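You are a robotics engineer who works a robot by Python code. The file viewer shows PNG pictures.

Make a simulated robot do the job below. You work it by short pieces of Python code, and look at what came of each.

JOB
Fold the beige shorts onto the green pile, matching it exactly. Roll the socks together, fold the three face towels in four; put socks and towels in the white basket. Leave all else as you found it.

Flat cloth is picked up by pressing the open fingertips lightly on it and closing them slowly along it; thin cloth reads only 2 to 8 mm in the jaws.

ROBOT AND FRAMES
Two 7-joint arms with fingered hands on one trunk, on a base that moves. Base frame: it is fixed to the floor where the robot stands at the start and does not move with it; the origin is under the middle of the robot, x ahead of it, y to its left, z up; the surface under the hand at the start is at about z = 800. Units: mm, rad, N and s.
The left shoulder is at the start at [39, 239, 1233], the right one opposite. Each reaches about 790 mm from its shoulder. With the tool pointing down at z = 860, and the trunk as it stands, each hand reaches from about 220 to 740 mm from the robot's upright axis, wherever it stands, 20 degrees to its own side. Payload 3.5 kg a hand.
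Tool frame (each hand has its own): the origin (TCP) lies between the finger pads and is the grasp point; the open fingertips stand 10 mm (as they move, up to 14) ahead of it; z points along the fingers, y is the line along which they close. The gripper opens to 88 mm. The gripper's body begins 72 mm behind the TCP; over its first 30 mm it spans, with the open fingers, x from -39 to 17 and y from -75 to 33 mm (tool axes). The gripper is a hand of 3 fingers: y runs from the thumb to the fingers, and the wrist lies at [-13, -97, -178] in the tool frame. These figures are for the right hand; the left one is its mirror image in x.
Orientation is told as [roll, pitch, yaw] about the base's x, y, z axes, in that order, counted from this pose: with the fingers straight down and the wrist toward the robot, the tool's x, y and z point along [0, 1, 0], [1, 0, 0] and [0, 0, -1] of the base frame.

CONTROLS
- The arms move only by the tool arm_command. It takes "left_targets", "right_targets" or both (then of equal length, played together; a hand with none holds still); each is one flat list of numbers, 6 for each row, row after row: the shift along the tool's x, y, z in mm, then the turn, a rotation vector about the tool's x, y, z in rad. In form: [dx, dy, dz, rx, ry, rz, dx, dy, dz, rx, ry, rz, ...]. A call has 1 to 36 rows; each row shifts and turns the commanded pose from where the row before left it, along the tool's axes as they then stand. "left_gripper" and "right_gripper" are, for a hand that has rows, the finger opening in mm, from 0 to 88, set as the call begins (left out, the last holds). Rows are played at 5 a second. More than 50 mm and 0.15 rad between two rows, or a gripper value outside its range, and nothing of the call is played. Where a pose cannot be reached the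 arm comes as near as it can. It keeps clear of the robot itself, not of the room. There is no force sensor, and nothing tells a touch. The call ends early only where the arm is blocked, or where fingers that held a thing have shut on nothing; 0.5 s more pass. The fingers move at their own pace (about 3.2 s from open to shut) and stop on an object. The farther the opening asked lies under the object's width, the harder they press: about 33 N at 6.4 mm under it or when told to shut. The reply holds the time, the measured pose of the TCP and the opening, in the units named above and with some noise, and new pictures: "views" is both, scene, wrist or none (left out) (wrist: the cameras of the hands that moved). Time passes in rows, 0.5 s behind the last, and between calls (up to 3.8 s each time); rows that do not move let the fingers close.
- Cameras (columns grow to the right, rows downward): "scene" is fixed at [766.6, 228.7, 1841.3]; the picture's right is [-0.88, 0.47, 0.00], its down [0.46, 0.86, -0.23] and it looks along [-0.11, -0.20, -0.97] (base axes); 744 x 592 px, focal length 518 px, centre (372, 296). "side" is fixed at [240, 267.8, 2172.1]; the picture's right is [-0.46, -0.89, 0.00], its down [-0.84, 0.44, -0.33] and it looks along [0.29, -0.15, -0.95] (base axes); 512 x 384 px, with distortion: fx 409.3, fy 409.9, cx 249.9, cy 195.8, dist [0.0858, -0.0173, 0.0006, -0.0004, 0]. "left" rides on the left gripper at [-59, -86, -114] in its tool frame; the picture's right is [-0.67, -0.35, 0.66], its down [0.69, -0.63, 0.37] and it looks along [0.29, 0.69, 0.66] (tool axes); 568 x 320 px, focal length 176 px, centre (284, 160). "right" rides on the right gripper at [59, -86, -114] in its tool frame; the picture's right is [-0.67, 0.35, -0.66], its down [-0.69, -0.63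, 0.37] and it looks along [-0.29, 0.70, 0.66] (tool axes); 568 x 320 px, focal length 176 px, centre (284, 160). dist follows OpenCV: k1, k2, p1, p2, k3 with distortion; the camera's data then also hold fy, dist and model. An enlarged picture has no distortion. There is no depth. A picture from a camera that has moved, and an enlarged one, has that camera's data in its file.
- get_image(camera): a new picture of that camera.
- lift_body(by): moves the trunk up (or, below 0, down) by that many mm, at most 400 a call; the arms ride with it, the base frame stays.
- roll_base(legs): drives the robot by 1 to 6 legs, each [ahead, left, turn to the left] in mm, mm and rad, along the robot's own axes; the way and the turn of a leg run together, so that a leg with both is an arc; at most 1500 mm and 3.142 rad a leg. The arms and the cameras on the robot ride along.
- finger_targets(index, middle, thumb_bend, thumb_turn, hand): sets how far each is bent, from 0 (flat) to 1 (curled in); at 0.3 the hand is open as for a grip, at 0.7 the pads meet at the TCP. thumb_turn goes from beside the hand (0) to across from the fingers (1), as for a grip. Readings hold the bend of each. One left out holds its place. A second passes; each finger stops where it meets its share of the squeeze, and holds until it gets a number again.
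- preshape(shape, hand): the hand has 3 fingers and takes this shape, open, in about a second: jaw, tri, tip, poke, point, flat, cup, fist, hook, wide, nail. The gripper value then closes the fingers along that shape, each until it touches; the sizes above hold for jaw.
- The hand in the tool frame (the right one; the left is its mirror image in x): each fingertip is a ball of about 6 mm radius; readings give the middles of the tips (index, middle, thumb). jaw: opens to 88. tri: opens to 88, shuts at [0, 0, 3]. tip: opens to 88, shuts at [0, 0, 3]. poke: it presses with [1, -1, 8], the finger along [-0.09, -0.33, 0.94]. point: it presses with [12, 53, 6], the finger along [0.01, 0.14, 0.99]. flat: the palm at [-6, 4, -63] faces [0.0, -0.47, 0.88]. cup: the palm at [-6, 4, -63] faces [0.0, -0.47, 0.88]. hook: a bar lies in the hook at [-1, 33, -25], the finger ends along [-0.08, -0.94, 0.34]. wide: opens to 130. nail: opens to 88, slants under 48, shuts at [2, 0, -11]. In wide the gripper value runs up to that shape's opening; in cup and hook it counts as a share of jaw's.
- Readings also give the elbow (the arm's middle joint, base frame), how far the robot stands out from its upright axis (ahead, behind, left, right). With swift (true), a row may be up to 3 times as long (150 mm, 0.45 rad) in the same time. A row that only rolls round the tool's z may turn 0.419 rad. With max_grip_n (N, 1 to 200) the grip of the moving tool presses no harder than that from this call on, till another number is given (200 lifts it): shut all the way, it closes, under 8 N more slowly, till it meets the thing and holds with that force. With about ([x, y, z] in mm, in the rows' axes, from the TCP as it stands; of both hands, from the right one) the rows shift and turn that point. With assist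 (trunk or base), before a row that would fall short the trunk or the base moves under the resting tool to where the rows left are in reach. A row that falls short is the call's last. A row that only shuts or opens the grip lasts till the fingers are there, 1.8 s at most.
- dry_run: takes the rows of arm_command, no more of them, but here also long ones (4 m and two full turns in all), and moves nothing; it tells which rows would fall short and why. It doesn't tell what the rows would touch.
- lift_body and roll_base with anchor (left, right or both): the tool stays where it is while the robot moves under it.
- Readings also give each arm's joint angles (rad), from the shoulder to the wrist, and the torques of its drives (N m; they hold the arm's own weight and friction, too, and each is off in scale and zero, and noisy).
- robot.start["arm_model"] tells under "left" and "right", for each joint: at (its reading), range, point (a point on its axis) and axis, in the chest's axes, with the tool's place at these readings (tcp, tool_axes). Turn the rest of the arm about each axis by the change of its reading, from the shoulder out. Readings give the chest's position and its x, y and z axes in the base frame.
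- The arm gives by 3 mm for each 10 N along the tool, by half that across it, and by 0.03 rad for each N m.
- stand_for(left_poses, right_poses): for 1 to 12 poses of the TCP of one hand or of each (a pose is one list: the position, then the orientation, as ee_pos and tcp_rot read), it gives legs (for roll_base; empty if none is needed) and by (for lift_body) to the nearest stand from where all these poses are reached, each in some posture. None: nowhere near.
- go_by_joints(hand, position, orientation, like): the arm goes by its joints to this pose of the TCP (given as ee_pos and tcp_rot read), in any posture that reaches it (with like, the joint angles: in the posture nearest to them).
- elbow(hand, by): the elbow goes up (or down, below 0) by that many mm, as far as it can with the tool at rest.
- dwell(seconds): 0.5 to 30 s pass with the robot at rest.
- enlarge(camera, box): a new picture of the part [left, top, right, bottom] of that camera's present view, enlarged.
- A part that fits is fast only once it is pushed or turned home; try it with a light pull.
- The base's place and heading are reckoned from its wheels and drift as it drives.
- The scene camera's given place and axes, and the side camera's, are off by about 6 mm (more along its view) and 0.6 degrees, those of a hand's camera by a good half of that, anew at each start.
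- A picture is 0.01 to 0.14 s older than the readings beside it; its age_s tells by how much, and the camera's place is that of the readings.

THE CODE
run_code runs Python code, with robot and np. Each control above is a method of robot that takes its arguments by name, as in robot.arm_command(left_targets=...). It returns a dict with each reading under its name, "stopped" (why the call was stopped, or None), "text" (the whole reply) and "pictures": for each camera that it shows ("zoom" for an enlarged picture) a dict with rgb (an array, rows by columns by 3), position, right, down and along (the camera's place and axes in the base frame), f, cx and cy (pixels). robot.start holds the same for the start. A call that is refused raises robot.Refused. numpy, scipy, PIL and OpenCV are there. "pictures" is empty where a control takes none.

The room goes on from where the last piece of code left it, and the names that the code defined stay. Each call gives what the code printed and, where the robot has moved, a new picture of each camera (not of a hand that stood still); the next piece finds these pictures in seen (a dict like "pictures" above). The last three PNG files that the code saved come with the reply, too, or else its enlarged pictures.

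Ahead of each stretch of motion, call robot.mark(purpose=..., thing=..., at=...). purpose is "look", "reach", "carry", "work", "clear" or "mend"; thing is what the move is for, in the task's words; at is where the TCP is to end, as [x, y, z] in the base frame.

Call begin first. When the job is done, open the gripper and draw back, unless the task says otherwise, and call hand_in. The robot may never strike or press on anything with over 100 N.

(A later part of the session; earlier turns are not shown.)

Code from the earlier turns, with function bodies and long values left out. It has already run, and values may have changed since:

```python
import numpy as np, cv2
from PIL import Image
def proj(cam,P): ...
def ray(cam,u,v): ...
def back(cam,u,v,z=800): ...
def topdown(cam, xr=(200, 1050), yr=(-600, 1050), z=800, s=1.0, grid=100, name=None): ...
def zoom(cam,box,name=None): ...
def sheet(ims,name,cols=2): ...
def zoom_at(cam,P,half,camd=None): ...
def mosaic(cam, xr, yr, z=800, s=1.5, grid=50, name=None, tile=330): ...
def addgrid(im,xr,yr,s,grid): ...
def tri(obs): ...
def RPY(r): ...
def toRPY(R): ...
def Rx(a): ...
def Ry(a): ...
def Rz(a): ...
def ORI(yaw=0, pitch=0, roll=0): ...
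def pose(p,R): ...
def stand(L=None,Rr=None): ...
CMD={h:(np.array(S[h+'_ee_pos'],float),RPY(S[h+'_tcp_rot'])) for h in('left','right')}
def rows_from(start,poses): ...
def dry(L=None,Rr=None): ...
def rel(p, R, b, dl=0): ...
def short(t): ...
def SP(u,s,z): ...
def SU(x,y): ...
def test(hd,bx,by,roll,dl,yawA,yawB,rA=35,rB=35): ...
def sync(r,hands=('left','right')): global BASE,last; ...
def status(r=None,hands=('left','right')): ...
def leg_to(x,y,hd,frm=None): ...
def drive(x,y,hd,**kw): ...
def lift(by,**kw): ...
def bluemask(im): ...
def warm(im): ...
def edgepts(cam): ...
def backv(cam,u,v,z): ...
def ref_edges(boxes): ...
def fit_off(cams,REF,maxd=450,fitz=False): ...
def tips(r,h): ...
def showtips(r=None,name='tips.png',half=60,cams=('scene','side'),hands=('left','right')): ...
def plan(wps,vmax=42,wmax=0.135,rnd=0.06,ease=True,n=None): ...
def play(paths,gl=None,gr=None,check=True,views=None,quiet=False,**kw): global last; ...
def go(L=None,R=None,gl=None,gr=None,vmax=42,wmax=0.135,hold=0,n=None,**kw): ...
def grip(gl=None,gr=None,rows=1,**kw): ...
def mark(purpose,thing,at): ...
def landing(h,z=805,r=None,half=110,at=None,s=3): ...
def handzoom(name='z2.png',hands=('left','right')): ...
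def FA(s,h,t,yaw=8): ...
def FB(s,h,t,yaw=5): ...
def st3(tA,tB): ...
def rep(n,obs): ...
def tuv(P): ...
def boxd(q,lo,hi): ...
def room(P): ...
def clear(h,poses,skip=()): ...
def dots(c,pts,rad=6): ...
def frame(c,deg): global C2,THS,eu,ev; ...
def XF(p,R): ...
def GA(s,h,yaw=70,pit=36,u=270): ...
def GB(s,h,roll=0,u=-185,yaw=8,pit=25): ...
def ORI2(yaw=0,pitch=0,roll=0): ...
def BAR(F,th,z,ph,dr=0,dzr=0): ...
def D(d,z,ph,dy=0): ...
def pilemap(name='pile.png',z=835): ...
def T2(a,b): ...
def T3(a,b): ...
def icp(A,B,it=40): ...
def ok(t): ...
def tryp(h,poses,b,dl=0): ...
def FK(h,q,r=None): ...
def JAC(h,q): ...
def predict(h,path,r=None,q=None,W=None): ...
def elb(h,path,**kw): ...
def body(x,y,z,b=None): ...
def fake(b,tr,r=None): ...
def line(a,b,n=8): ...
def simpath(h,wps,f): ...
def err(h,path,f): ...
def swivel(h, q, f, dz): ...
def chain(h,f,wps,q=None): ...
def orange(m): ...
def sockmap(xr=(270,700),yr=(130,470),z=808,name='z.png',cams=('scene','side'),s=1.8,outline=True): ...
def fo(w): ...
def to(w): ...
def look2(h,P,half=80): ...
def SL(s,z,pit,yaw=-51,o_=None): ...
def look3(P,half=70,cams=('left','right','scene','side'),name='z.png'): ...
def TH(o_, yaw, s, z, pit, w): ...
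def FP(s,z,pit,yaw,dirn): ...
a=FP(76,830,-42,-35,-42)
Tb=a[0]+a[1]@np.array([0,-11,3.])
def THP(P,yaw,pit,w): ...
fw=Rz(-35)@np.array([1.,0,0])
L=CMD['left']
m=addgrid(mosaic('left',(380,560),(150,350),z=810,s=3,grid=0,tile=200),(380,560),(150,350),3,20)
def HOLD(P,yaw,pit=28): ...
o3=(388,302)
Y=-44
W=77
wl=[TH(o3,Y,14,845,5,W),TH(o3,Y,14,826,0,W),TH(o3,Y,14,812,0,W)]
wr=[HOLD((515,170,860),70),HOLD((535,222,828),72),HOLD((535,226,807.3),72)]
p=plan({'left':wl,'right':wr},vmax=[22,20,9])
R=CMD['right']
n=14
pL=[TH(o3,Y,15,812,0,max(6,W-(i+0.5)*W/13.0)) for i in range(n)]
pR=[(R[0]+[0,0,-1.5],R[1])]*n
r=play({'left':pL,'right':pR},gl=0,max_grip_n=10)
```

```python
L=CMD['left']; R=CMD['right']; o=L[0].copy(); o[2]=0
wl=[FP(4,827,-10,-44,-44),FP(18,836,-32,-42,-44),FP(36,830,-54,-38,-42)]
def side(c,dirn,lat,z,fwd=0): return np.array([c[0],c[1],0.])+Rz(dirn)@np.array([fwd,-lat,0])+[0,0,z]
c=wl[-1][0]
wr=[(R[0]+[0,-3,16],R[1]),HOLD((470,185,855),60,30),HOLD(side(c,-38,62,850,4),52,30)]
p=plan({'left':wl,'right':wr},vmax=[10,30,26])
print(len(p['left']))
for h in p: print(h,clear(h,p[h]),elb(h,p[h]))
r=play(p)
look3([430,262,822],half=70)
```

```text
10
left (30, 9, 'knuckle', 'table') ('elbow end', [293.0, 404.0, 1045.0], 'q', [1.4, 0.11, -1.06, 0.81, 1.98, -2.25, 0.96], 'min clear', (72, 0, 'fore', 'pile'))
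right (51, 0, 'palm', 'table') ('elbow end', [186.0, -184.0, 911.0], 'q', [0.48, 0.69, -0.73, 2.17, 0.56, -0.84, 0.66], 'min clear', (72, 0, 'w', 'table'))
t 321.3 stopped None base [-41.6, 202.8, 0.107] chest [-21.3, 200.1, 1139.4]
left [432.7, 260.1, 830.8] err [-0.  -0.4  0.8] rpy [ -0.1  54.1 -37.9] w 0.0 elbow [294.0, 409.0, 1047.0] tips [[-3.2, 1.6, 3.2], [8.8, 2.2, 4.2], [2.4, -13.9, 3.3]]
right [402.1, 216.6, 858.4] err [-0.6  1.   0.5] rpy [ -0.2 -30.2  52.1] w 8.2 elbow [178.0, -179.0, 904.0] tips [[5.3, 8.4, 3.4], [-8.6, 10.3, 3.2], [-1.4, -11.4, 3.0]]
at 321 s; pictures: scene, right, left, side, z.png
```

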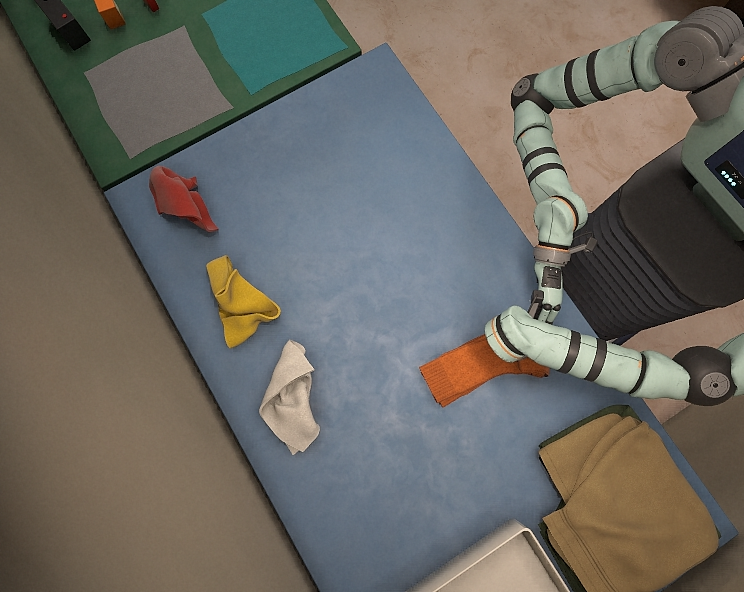

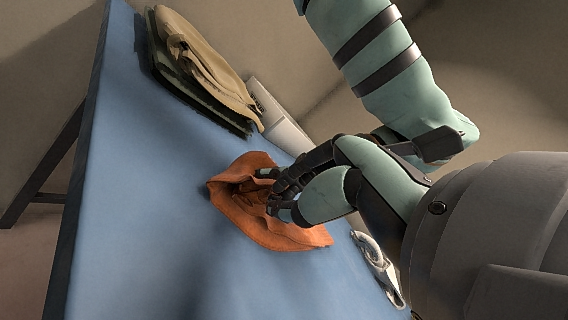

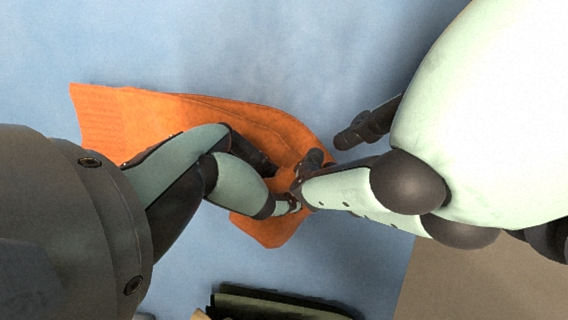

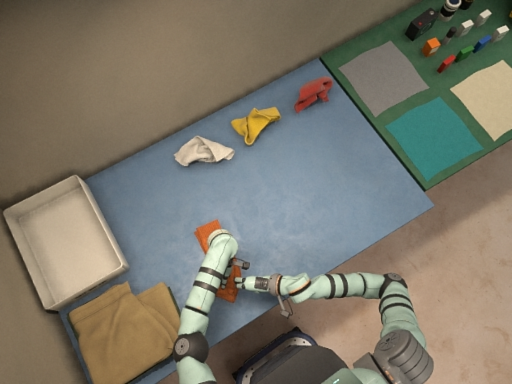

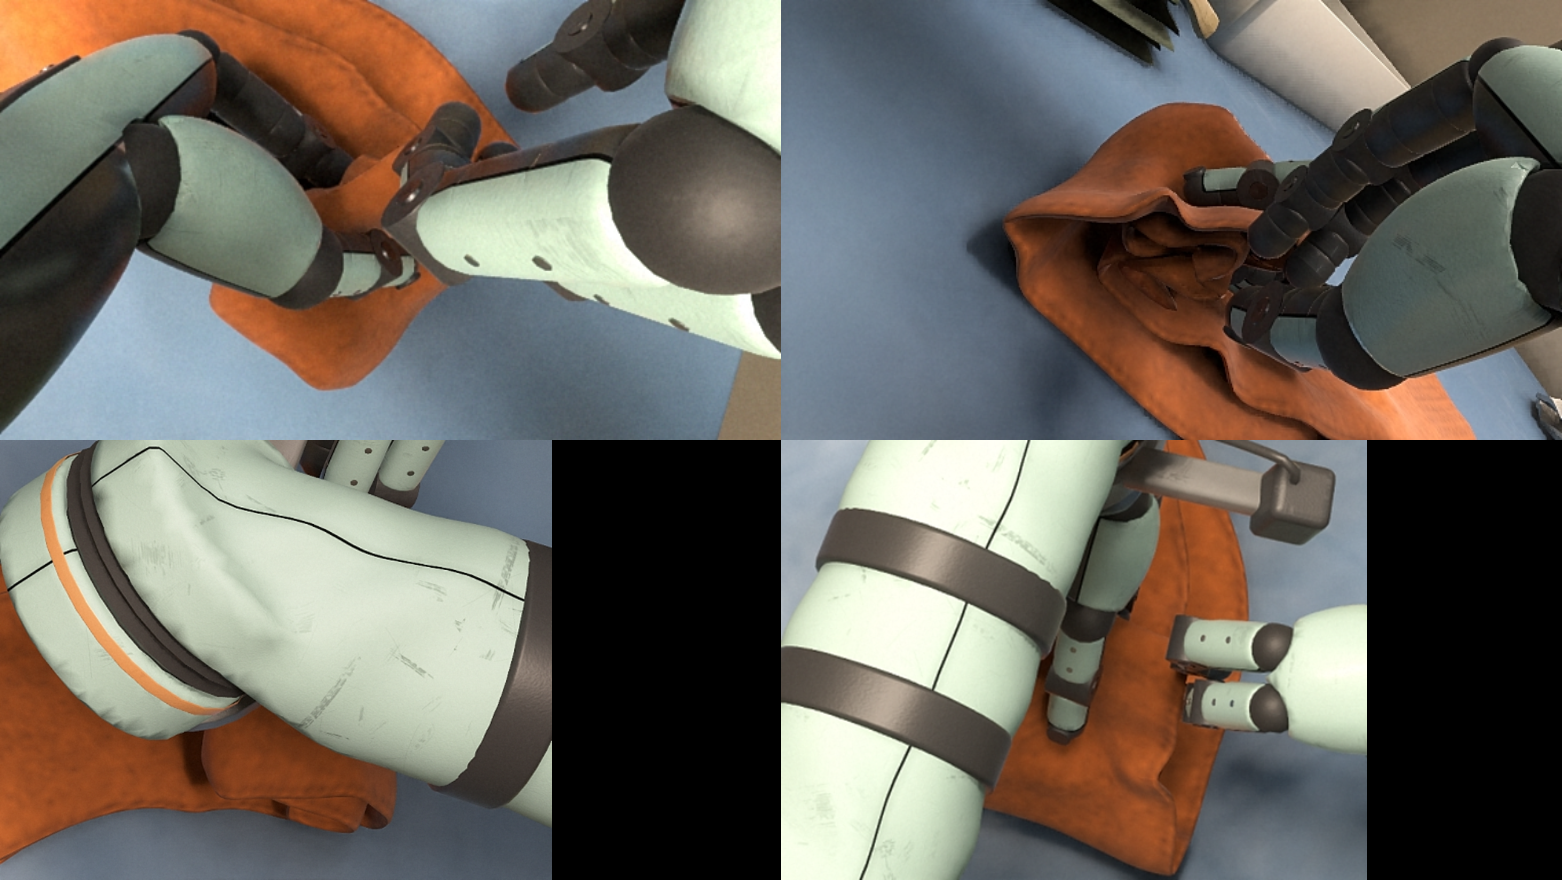

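```python
L=CMD['left']; c=L[0].copy()
wr=[HOLD(side(c,-38,40,838,-2),52,30),HOLD(side(c,-38,37,811.5,-2),52,30)]
p=plan({'right':wr},vmax=[16,10])
r=play(p); print(tips(r,'right'))
fw=Rz(-38)@np.array([1.,0,0])
pL=[(L[0]+fw*s+[0,0,z],L[1]) for s,z in [(0,2),(1,5),(5,7),(16,7),(32,9)]]
mark('clear','socks',pL[-1][0])
r=play({'left':pL},gl=22,quiet=True)
look3([430,262,822],half=70)
```

```text
t 323.0 stopped None base [-41.6, 202.8, 0.107] chest [-21.4, 200.2, 1139.4]
right [412.3, 239.3, 823.5] err [-1.1  0.3  4.1] rpy [ -0.3 -30.7  52.2] w 7.1 elbow [175.0, -155.0, 889.0] tips [[5.3, 8.4, 3.4], [-8.7, 7.2, 2.3], [-0.2, -10.6, 2.9]]
[[413.62522201 249.62703001 824.84396347]
 [423.68373541 239.76184837 825.23702741]
 [407.7908254  233.13761032 815.59416052]]
at 325 s; pictures: scene, right, left, side, z.png
```

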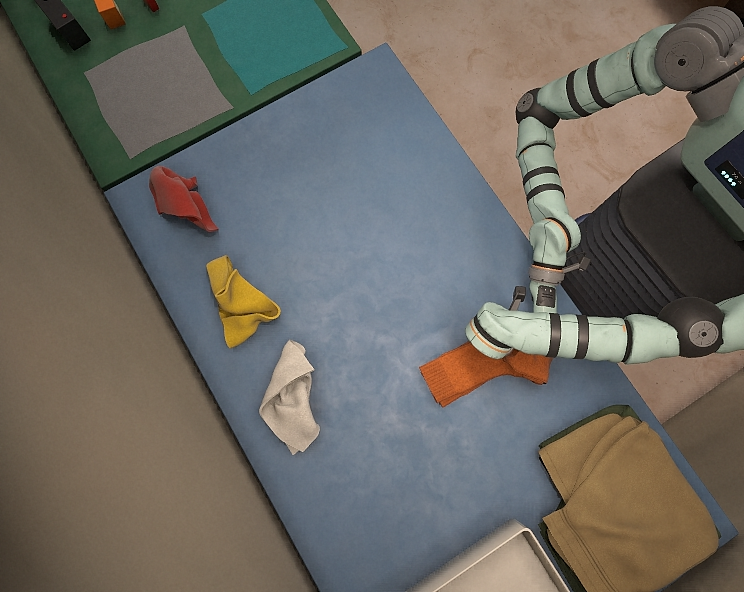

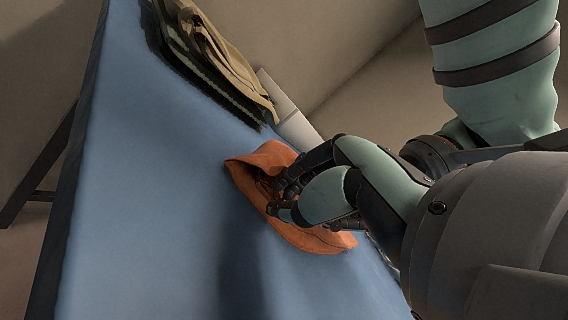

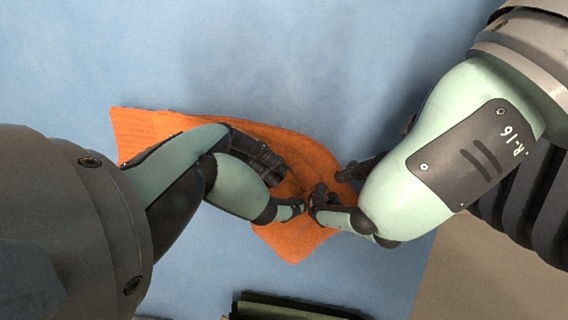

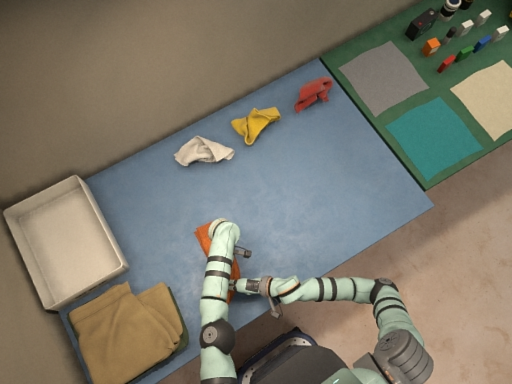

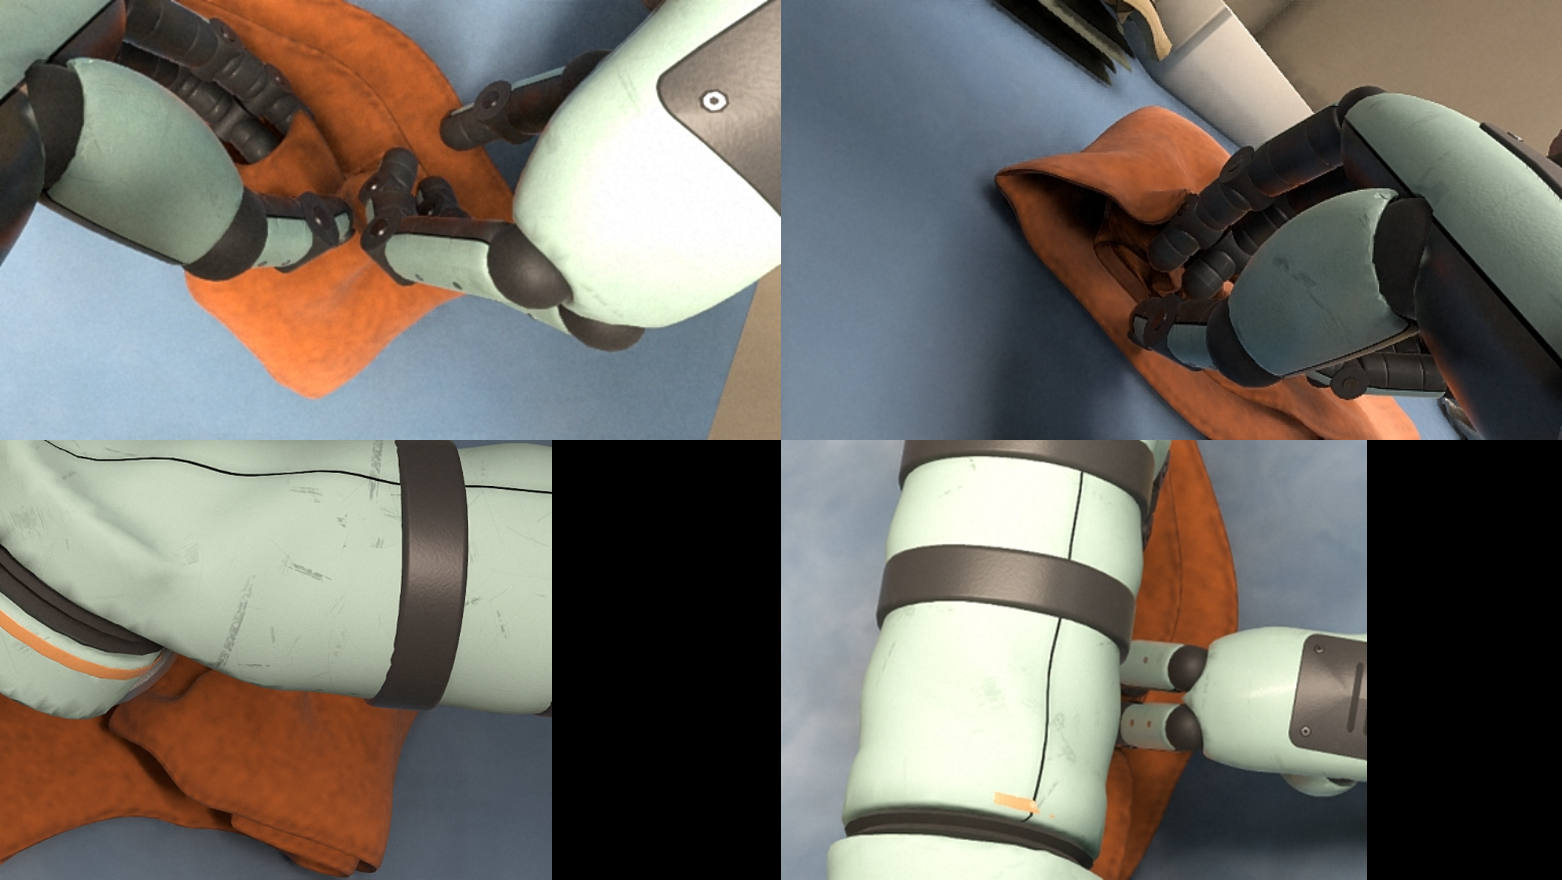

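```python
L=CMD['left']
wl=[(L[0]+fw*10+[0,0,14],ORI(-38,-46,0)),(L[0]+fw*(-8)+[4,6,48],ORI(-38,-15,0)),(np.array([418,287,868.]),ORI(-42,22,0))]
p=plan({'left':wl},vmax=[12,24,26]); print(elb('left',p['left']),clear('left',p['left']))
mark('reach','socks',[415,280,818])
r=play(p,gl=44)
look3([425,268,822],half=70)
m=addgrid(mosaic('left',(350,530),(180,380),z=808,s=3,grid=0,tile=200),(350,530),(180,380),3,20); Image.fromarray(m).save('l.png')
sockmap(xr=(350,690),yr=(140,360),z=815,s=2.2,outline=False,name='m.png')
```

```text
('elbow end', [133.0, 616.0, 926.0], 'q', [0.6, 0.68, -0.67, 2.1, 0.88, -1.03, 0.56], 'min clear', (56, 11, 'elbow', 'wallL')) (43, 0, 'knuckle', 'table')
t 328.3 stopped None base [-41.6, 202.8, 0.107] chest [-21.9, 201.1, 1138.7]
left [418.2, 287.2, 868.1] err [0.2 0.2 0.1] rpy [ -0.1 -21.8 -42. ] w 42.8 elbow [143.0, 629.0, 943.0] tips [[-5.3, 27.5, 4.3], [9.2, 28.2, 3.3], [-0.6, -27.0, 3.0]]
at 328 s; pictures: scene, left, side, z.png, l.png, m.png
```

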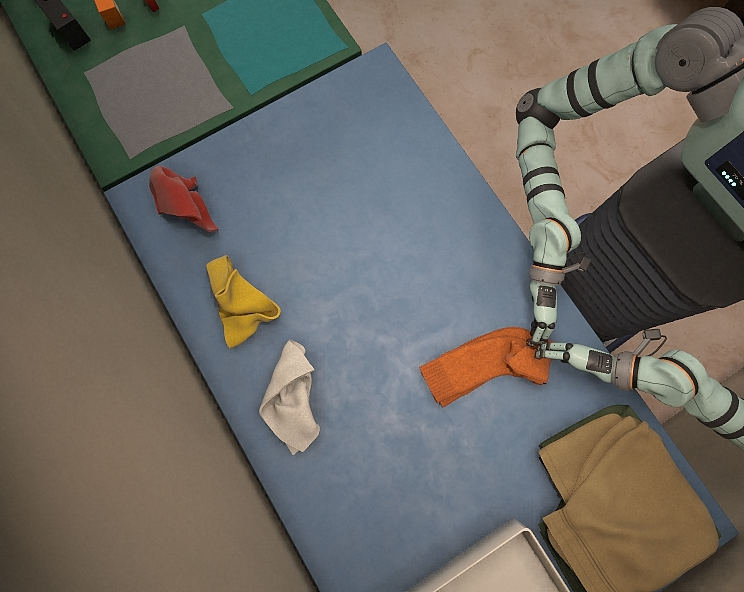

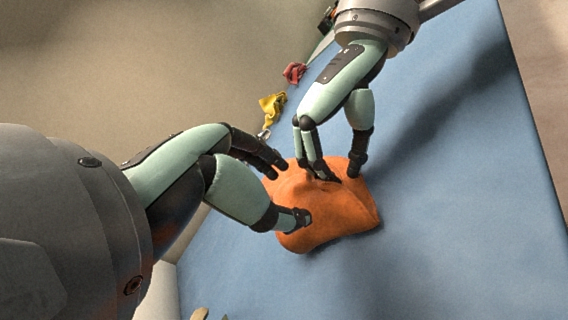

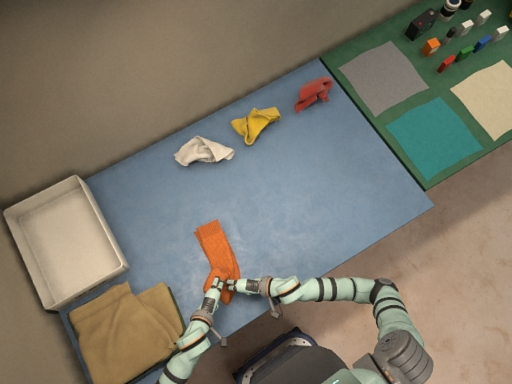

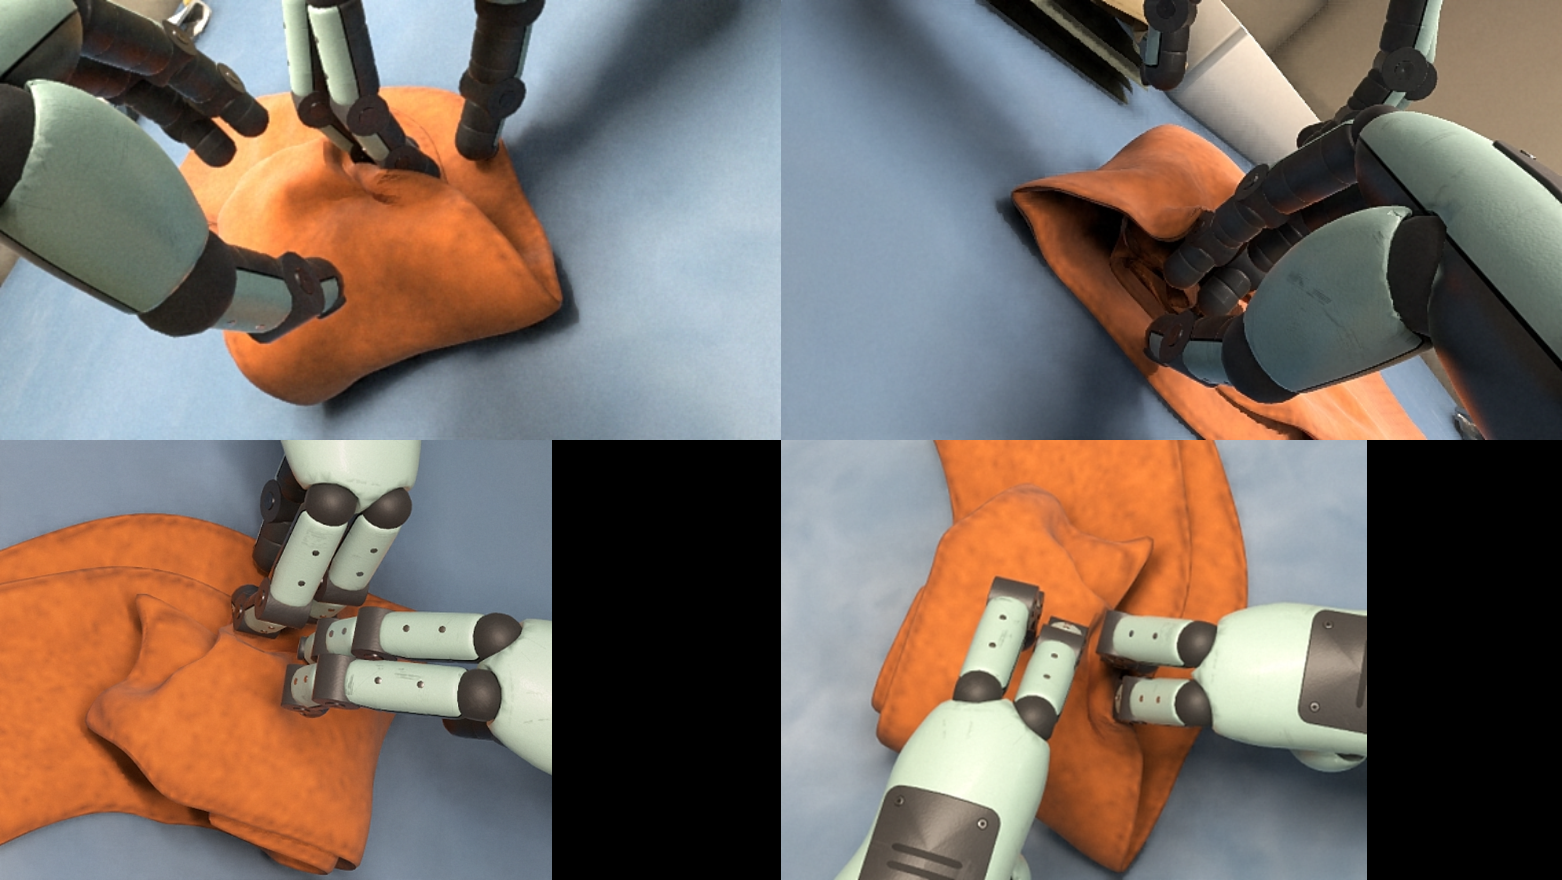

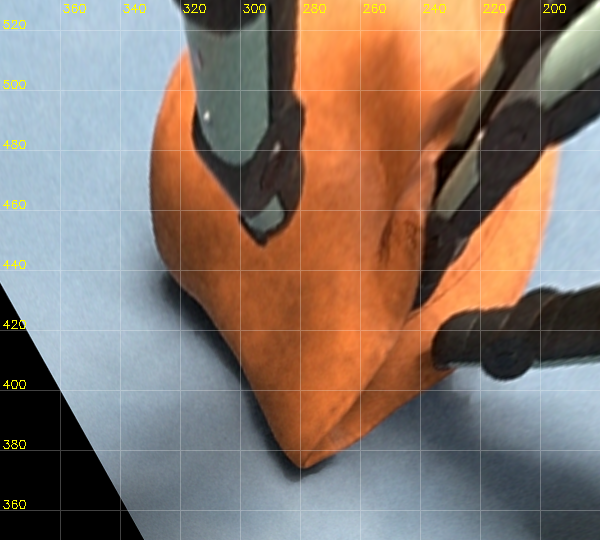

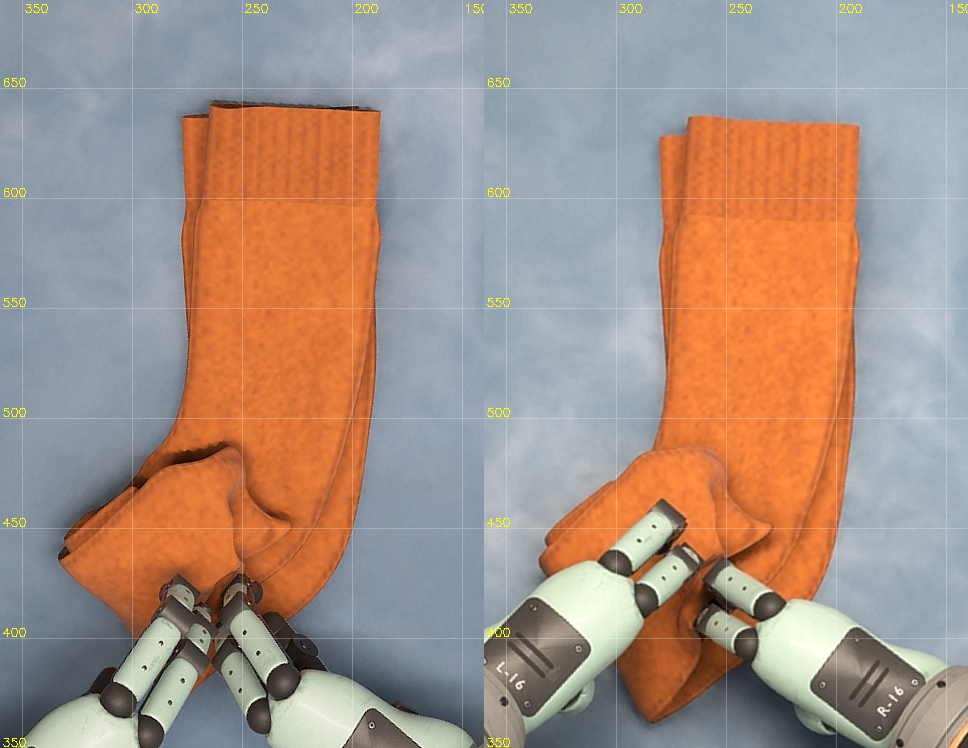

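```python
o4=(411,301); Y=-48; W=52
wl=[TH(o4,Y,-20,830,26,W),TH(o4,Y,-12,808,26,W),TH(o4,Y,0,806.3,26,W)]
p=plan({'left':wl},vmax=[20,12,8]); print(elb('left',p['left']),clear('left',p['left']))
r=play(p,gl=W); print(tips(r,'left'))
n=8
pL=[TH(o4,Y,12*min(1,(i+1)/7),806.5+1.0*min(1,(i+1)/7),26+6*min(1,(i+1)/7),max(10,W-(i+0.7)*6.2)) for i in range(n)]
r=play({'left':pL},gl=0,max_grip_n=10); print(tips(r,'left'))
look3([425,275,820],half=70)
```

```text
('elbow end', [139.0, 627.0, 938.0], 'q', [0.64, 0.74, -0.83, 1.93, 0.87, -0.64, 0.33], 'min clear', (30, 2, 'elbow', 'wallL')) (61, 6, 'palm', 'table')
t 329.9 stopped None base [-41.6, 202.8, 0.107] chest [-22.2, 201.2, 1138.7]
left [430.1, 279.8, 824.3] err [ 0.1 -0.1  1. ] rpy [  0.  -25.8 -48. ] w 52.4 elbow [139.0, 627.0, 939.0] tips [[-5.6, 30.7, 4.1], [8.9, 32.0, 3.4], [-0.3, -32.6, 2.8]]
[[445.62275362 254.18052624 833.96160878]
 [456.98008271 263.23653057 835.15737694]
 [411.05495939 300.51349178 807.5988717 ]]
t 332.1 stopped None base [-41.6, 202.8, 0.107] chest [-22.6, 200.8, 1138.8]
left [425.4, 285.3, 818.8] err [ 0.6 -0.3  2.6] rpy [  0.  -32.2 -48. ] w 2.4 elbow [117.0, 633.0, 931.0] tips [[-5.5, 7.1, 5.2], [9.9, 7.3, 4.8], [-0.3, -15.5, 3.3]]
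[[427.18448554 275.09533277 818.18325204]
 [438.60203274 285.42981603 818.62830439]
 [417.5794274  293.54138973 807.74793506]]
at 333 s; pictures: scene, left, side, z.png
```

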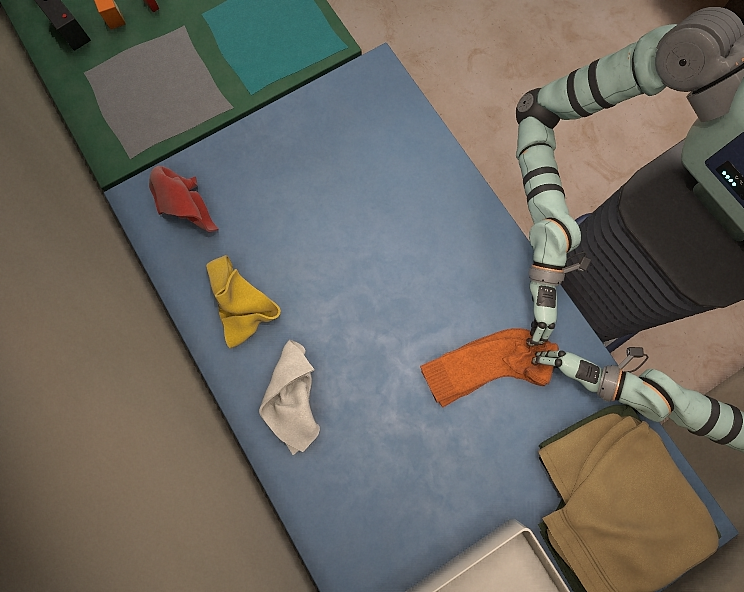

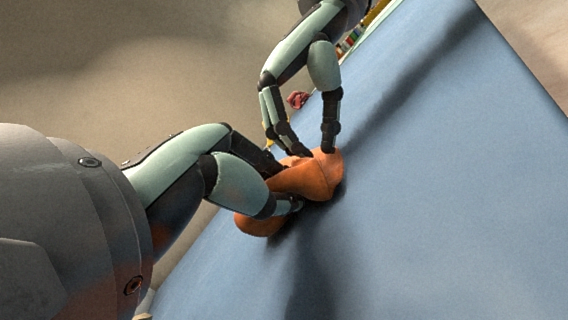

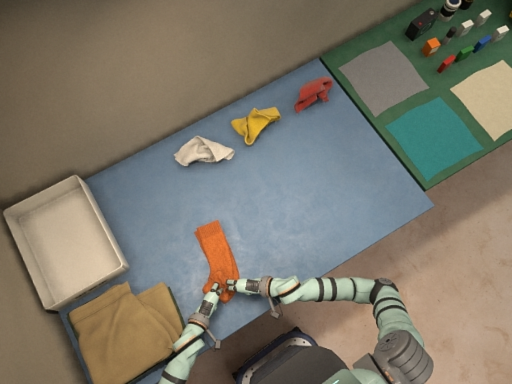

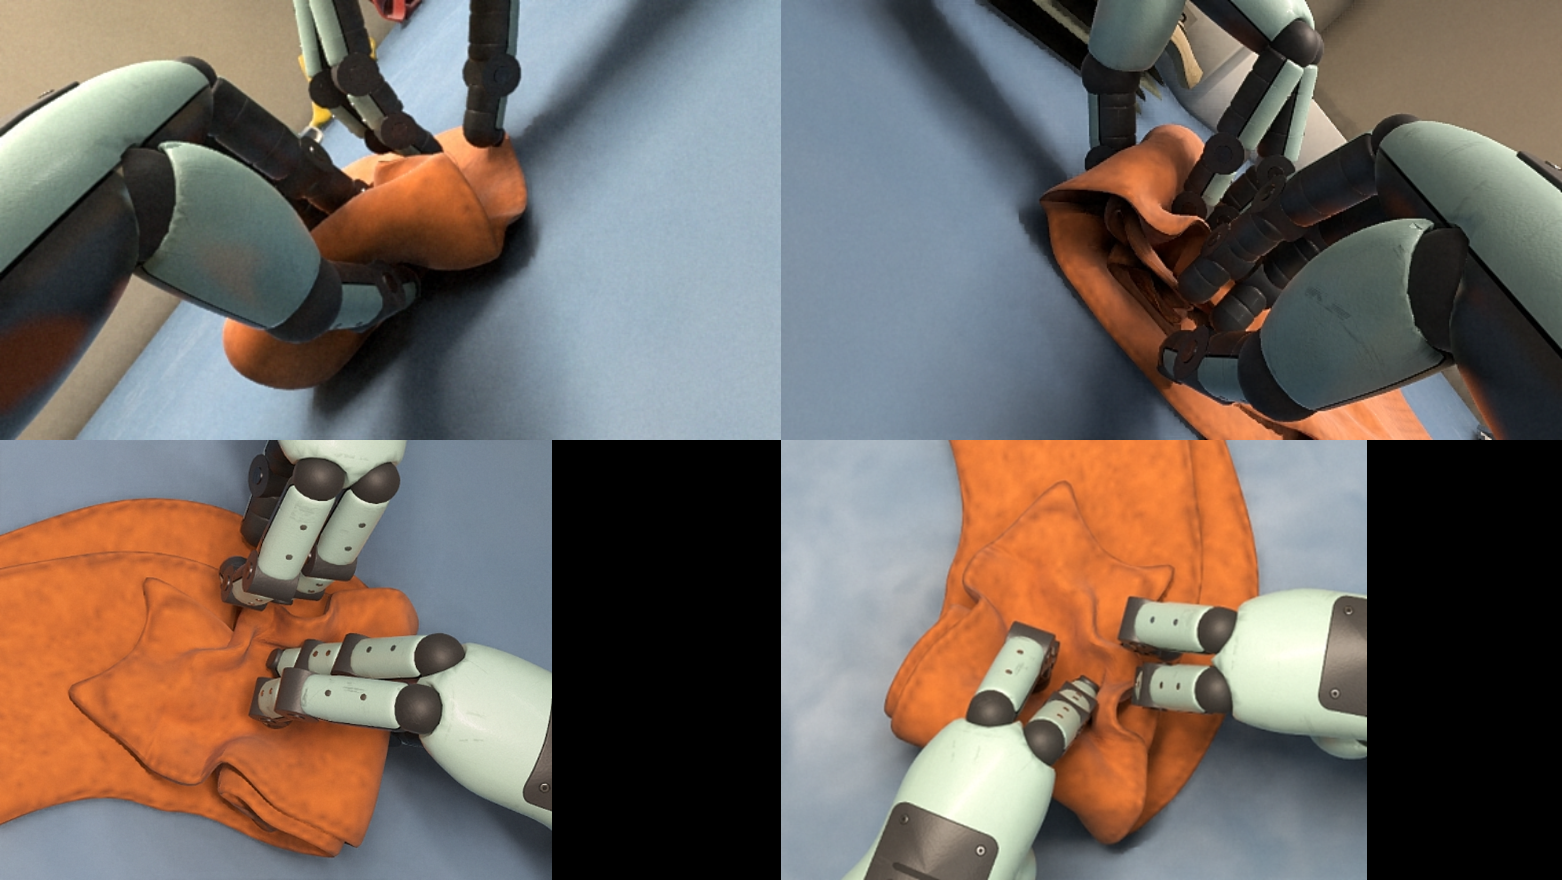

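```python
L=CMD['left']; R=CMD['right']; o=L[0].copy(); o[2]=0
r=play({'right':[(R[0]+[-1,-2,8],R[1]),(R[0]+[-6,-10,24],R[1])]},quiet=True)
wl=[FP(6,838,18,-46,-46),FP(30,860,-8,-36,-42),FP(60,854,-32,-24,-38),FP(76,836,-46,-17,-36)]
c=wl[-1][0]
wr=[HOLD((395,200,850),54,30),HOLD((420,175,855),62,30),HOLD(side(c,-17,72,852,-14),70,30),HOLD(side(c,-17,66,850,-12),73,30)]
p=plan({'left':wl,'right':wr},vmax=[16,20,30,16])
print(len(p['left']))
for h in p: print(h,clear(h,p[h]),elb(h,p[h]))
mark('work','socks',c)
r=play(p)
look3([475,245,825],half=70)
```

```text
13
left (45, 12, 'knuckle', 'table') ('elbow end', [293.0, 359.0, 1079.0], 'q', [1.54, -0.01, -1.02, 0.37, 1.85, -1.94, 0.88], 'min clear', (18, 0, 'w', 'pile'))
right (79, 0, 'palm', 'table') ('elbow end', [321.0, -181.0, 1143.0], 'q', [1.5, 1.04, -1.88, 1.82, 1.24, 0.3, 0.02], 'min clear', (95, 0, 'fore', 'table'))
t 338.3 stopped None base [-41.6, 202.8, 0.107] chest [-20.5, 199.9, 1139.3]
left [488.9, 239.4, 836.1] err [ 2.6 -1.6  0.1] rpy [ -0.2  46.1 -17.3] w 0.0 elbow [295.0, 366.0, 1077.0] tips [[-1.4, 2.2, 2.4], [9.3, 3.3, 3.4], [1.7, -14.3, 3.6]]
right [458.0, 189.4, 857.8] err [ 0.1  0.3 -0.1] rpy [  0.2 -30.   72.8] w 6.8 elbow [314.0, -192.0, 1131.0] tips [[4.8, 10.8, 3.9], [-9.9, 9.5, 4.6], [-0.2, -10.6, 2.9]]
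at 339 s; pictures: scene, right, left, side, z.png
```

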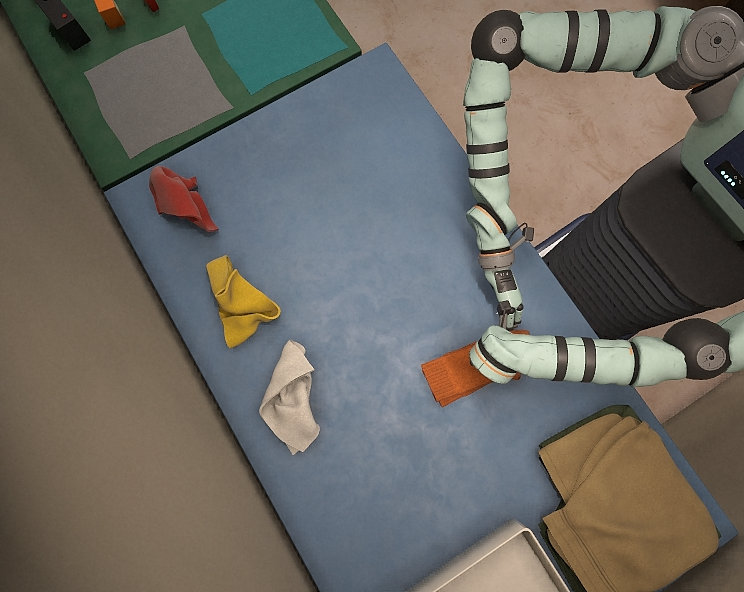

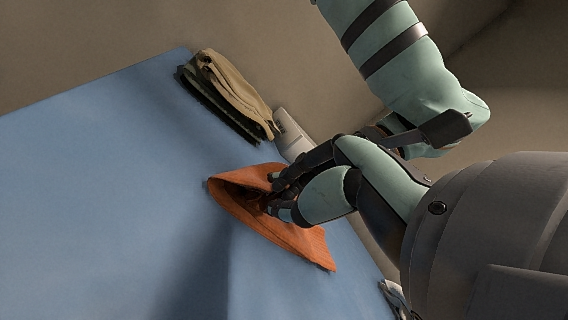

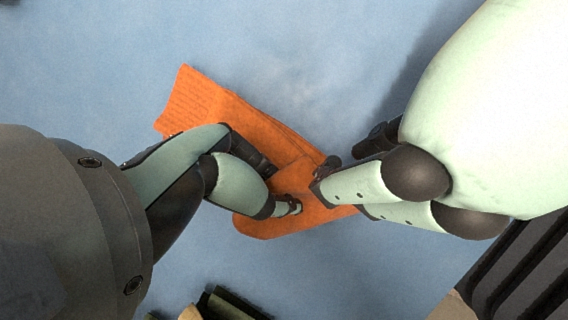

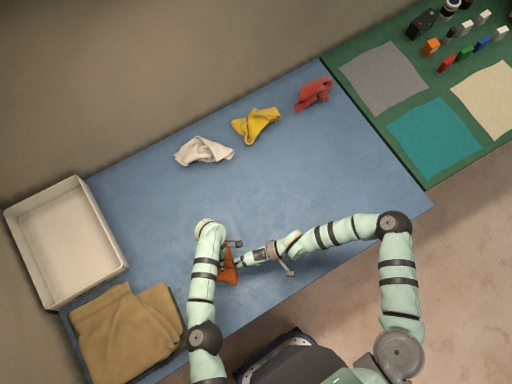

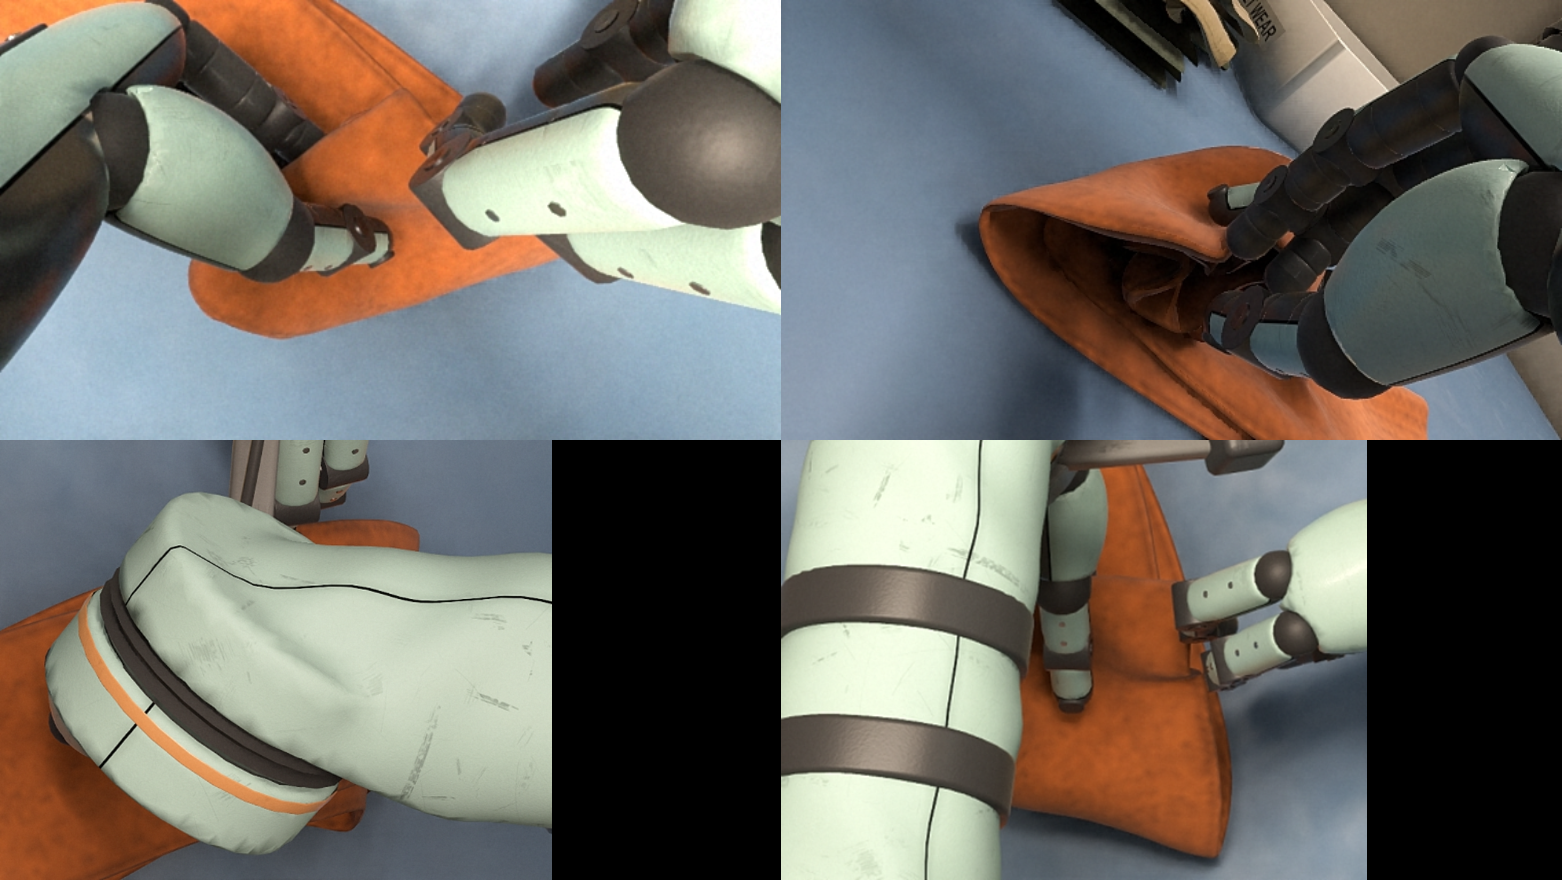

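```python
b2=(22,135,2); g=fake(b2,-90)
ql=chain('left',g,[CMD['left'],(np.array([462,248,830]),ORI(-15,-58,0)),(np.array([500,238,845]),ORI(-15,-55,0)),(np.array([445,252,820]),ORI(-15,32,0)),(np.array([520,232,840]),ORI(-3,-50,0)),(np.array([500,232,820]),ORI(0,32,0)),(np.array([590,230,845]),ORI(0,-50,0))])
qr=chain('right',g,[CMD['right'],HOLD((455,210,815),73,30),HOLD((520,165,850),85,30),HOLD((590,195,820),85,30)])
mark('work','socks',CMD['left'][0])
cl,cr=CMD['left'],CMD['right']
r=drive(*b2,anchor='both')
print(CMD['left'][0]-cl[0],CMD['right'][0]-cr[0])
```

```text
left err 3.3 ('elbow end', [385.0, 298.0, 1095.0], 'q', [1.5, 0.16, -0.88, 0.31, 1.85, -2.03, 1.05], 'min clear', (38, 47, 'elbow', 'pile')) (26, 15, 'knuckle', 'table')
   right err 0.4 ('elbow end', [367.0, -145.0, 989.0], 'q', [1.09, 0.44, -0.96, 1.05, 2.37, -0.87, -1.11], 'min clear', (73, 15, 'w', 'table')) (57, 15, 'palm', 'table')
t 342.1 stopped None base [22.2, 131.4, 0.036] chest [42.4, 131.6, 1139.0]
left [486.7, 239.2, 836.2] err [0. 0. 0.] rpy [  0.1  46.2 -17.4] w 0.0 elbow [362.0, 453.9, 1040.0] tips [[-1.4, 2.2, 2.4], [9.3, 3.3, 3.4], [1.7, -14.3, 3.6]]
right [456.6, 188.7, 857.5] err [0. 0. 0.] rpy [  0.2 -30.3  72.9] w 6.8 elbow [316.0, -250.0, 982.0] tips [[4.8, 10.8, 3.9], [-9.9, 9.5, 4.6], [-0.2, -10.6, 2.9]]
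[ 0.36852047 -1.75057119  0.2       ] [-1.33518412 -0.41411743 -0.42487113]
at 342 s; pictures: scene, side
```

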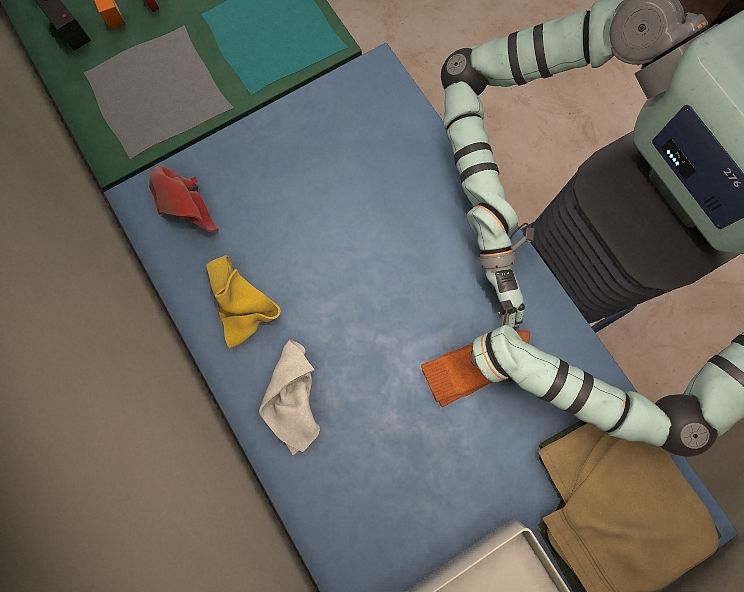

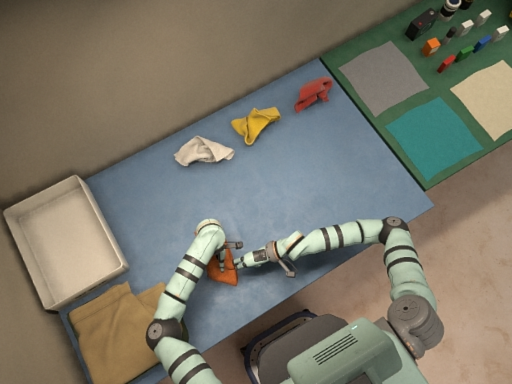

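```python
L=CMD['left']; R=CMD['right']
c=np.array([468,242,833.]); YD=-13
wl=[(c,ORI(YD,-60,0))]
wr=[HOLD(side(c,YD,48,856,-6),76,30)]
p=plan({'left':wl,'right':wr},vmax=8)
for h in p: print(h,clear(h,p[h]),elb(h,p[h]))
r=play(p,quiet=True)
r=go(R=[HOLD(side(c,YD,38,842,-7),77,30),HOLD(side(c,YD,37,818,-7),77,30)],vmax=[12,9]); print(tips(r,'right'))
look3([465,245,825],half=70)
```

```text
left (26, 4, 'knuckle', 'table') ('elbow end', [371.0, 431.0, 1045.0], 'q', [1.3, 0.5, -1.15, 1.18, 2.29, -2.24, 1.46], 'min clear', (130, 0, 'elbow', 'pile'))
right (91, 0, 'cam', 'table') ('elbow end', [334.0, -238.0, 995.0], 'q', [0.99, 0.73, -1.15, 1.91, 1.12, -0.42, 0.14], 'min clear', (108, 0, 'w', 'table'))
t 345.6 stopped None base [22.1, 131.5, 0.036] chest [42.2, 131.3, 1139.0]
right [455.2, 213.6, 828.1] err [ 0.5 -1.8  2.2] rpy [ -0.1 -30.4  76.8] w 7.5 elbow [332.0, -226.0, 984.0] tips [[4.5, 8.8, 3.1], [-8.9, 9.0, 2.4], [-0.2, -10.6, 2.9]]
[[452.92174667 223.54937123 829.86623157]
 [465.9204759  220.29471727 830.5944252 ]
 [453.64354097 206.07664578 820.23955621]]
at 346 s; pictures: scene, right, left, side, z.png
```

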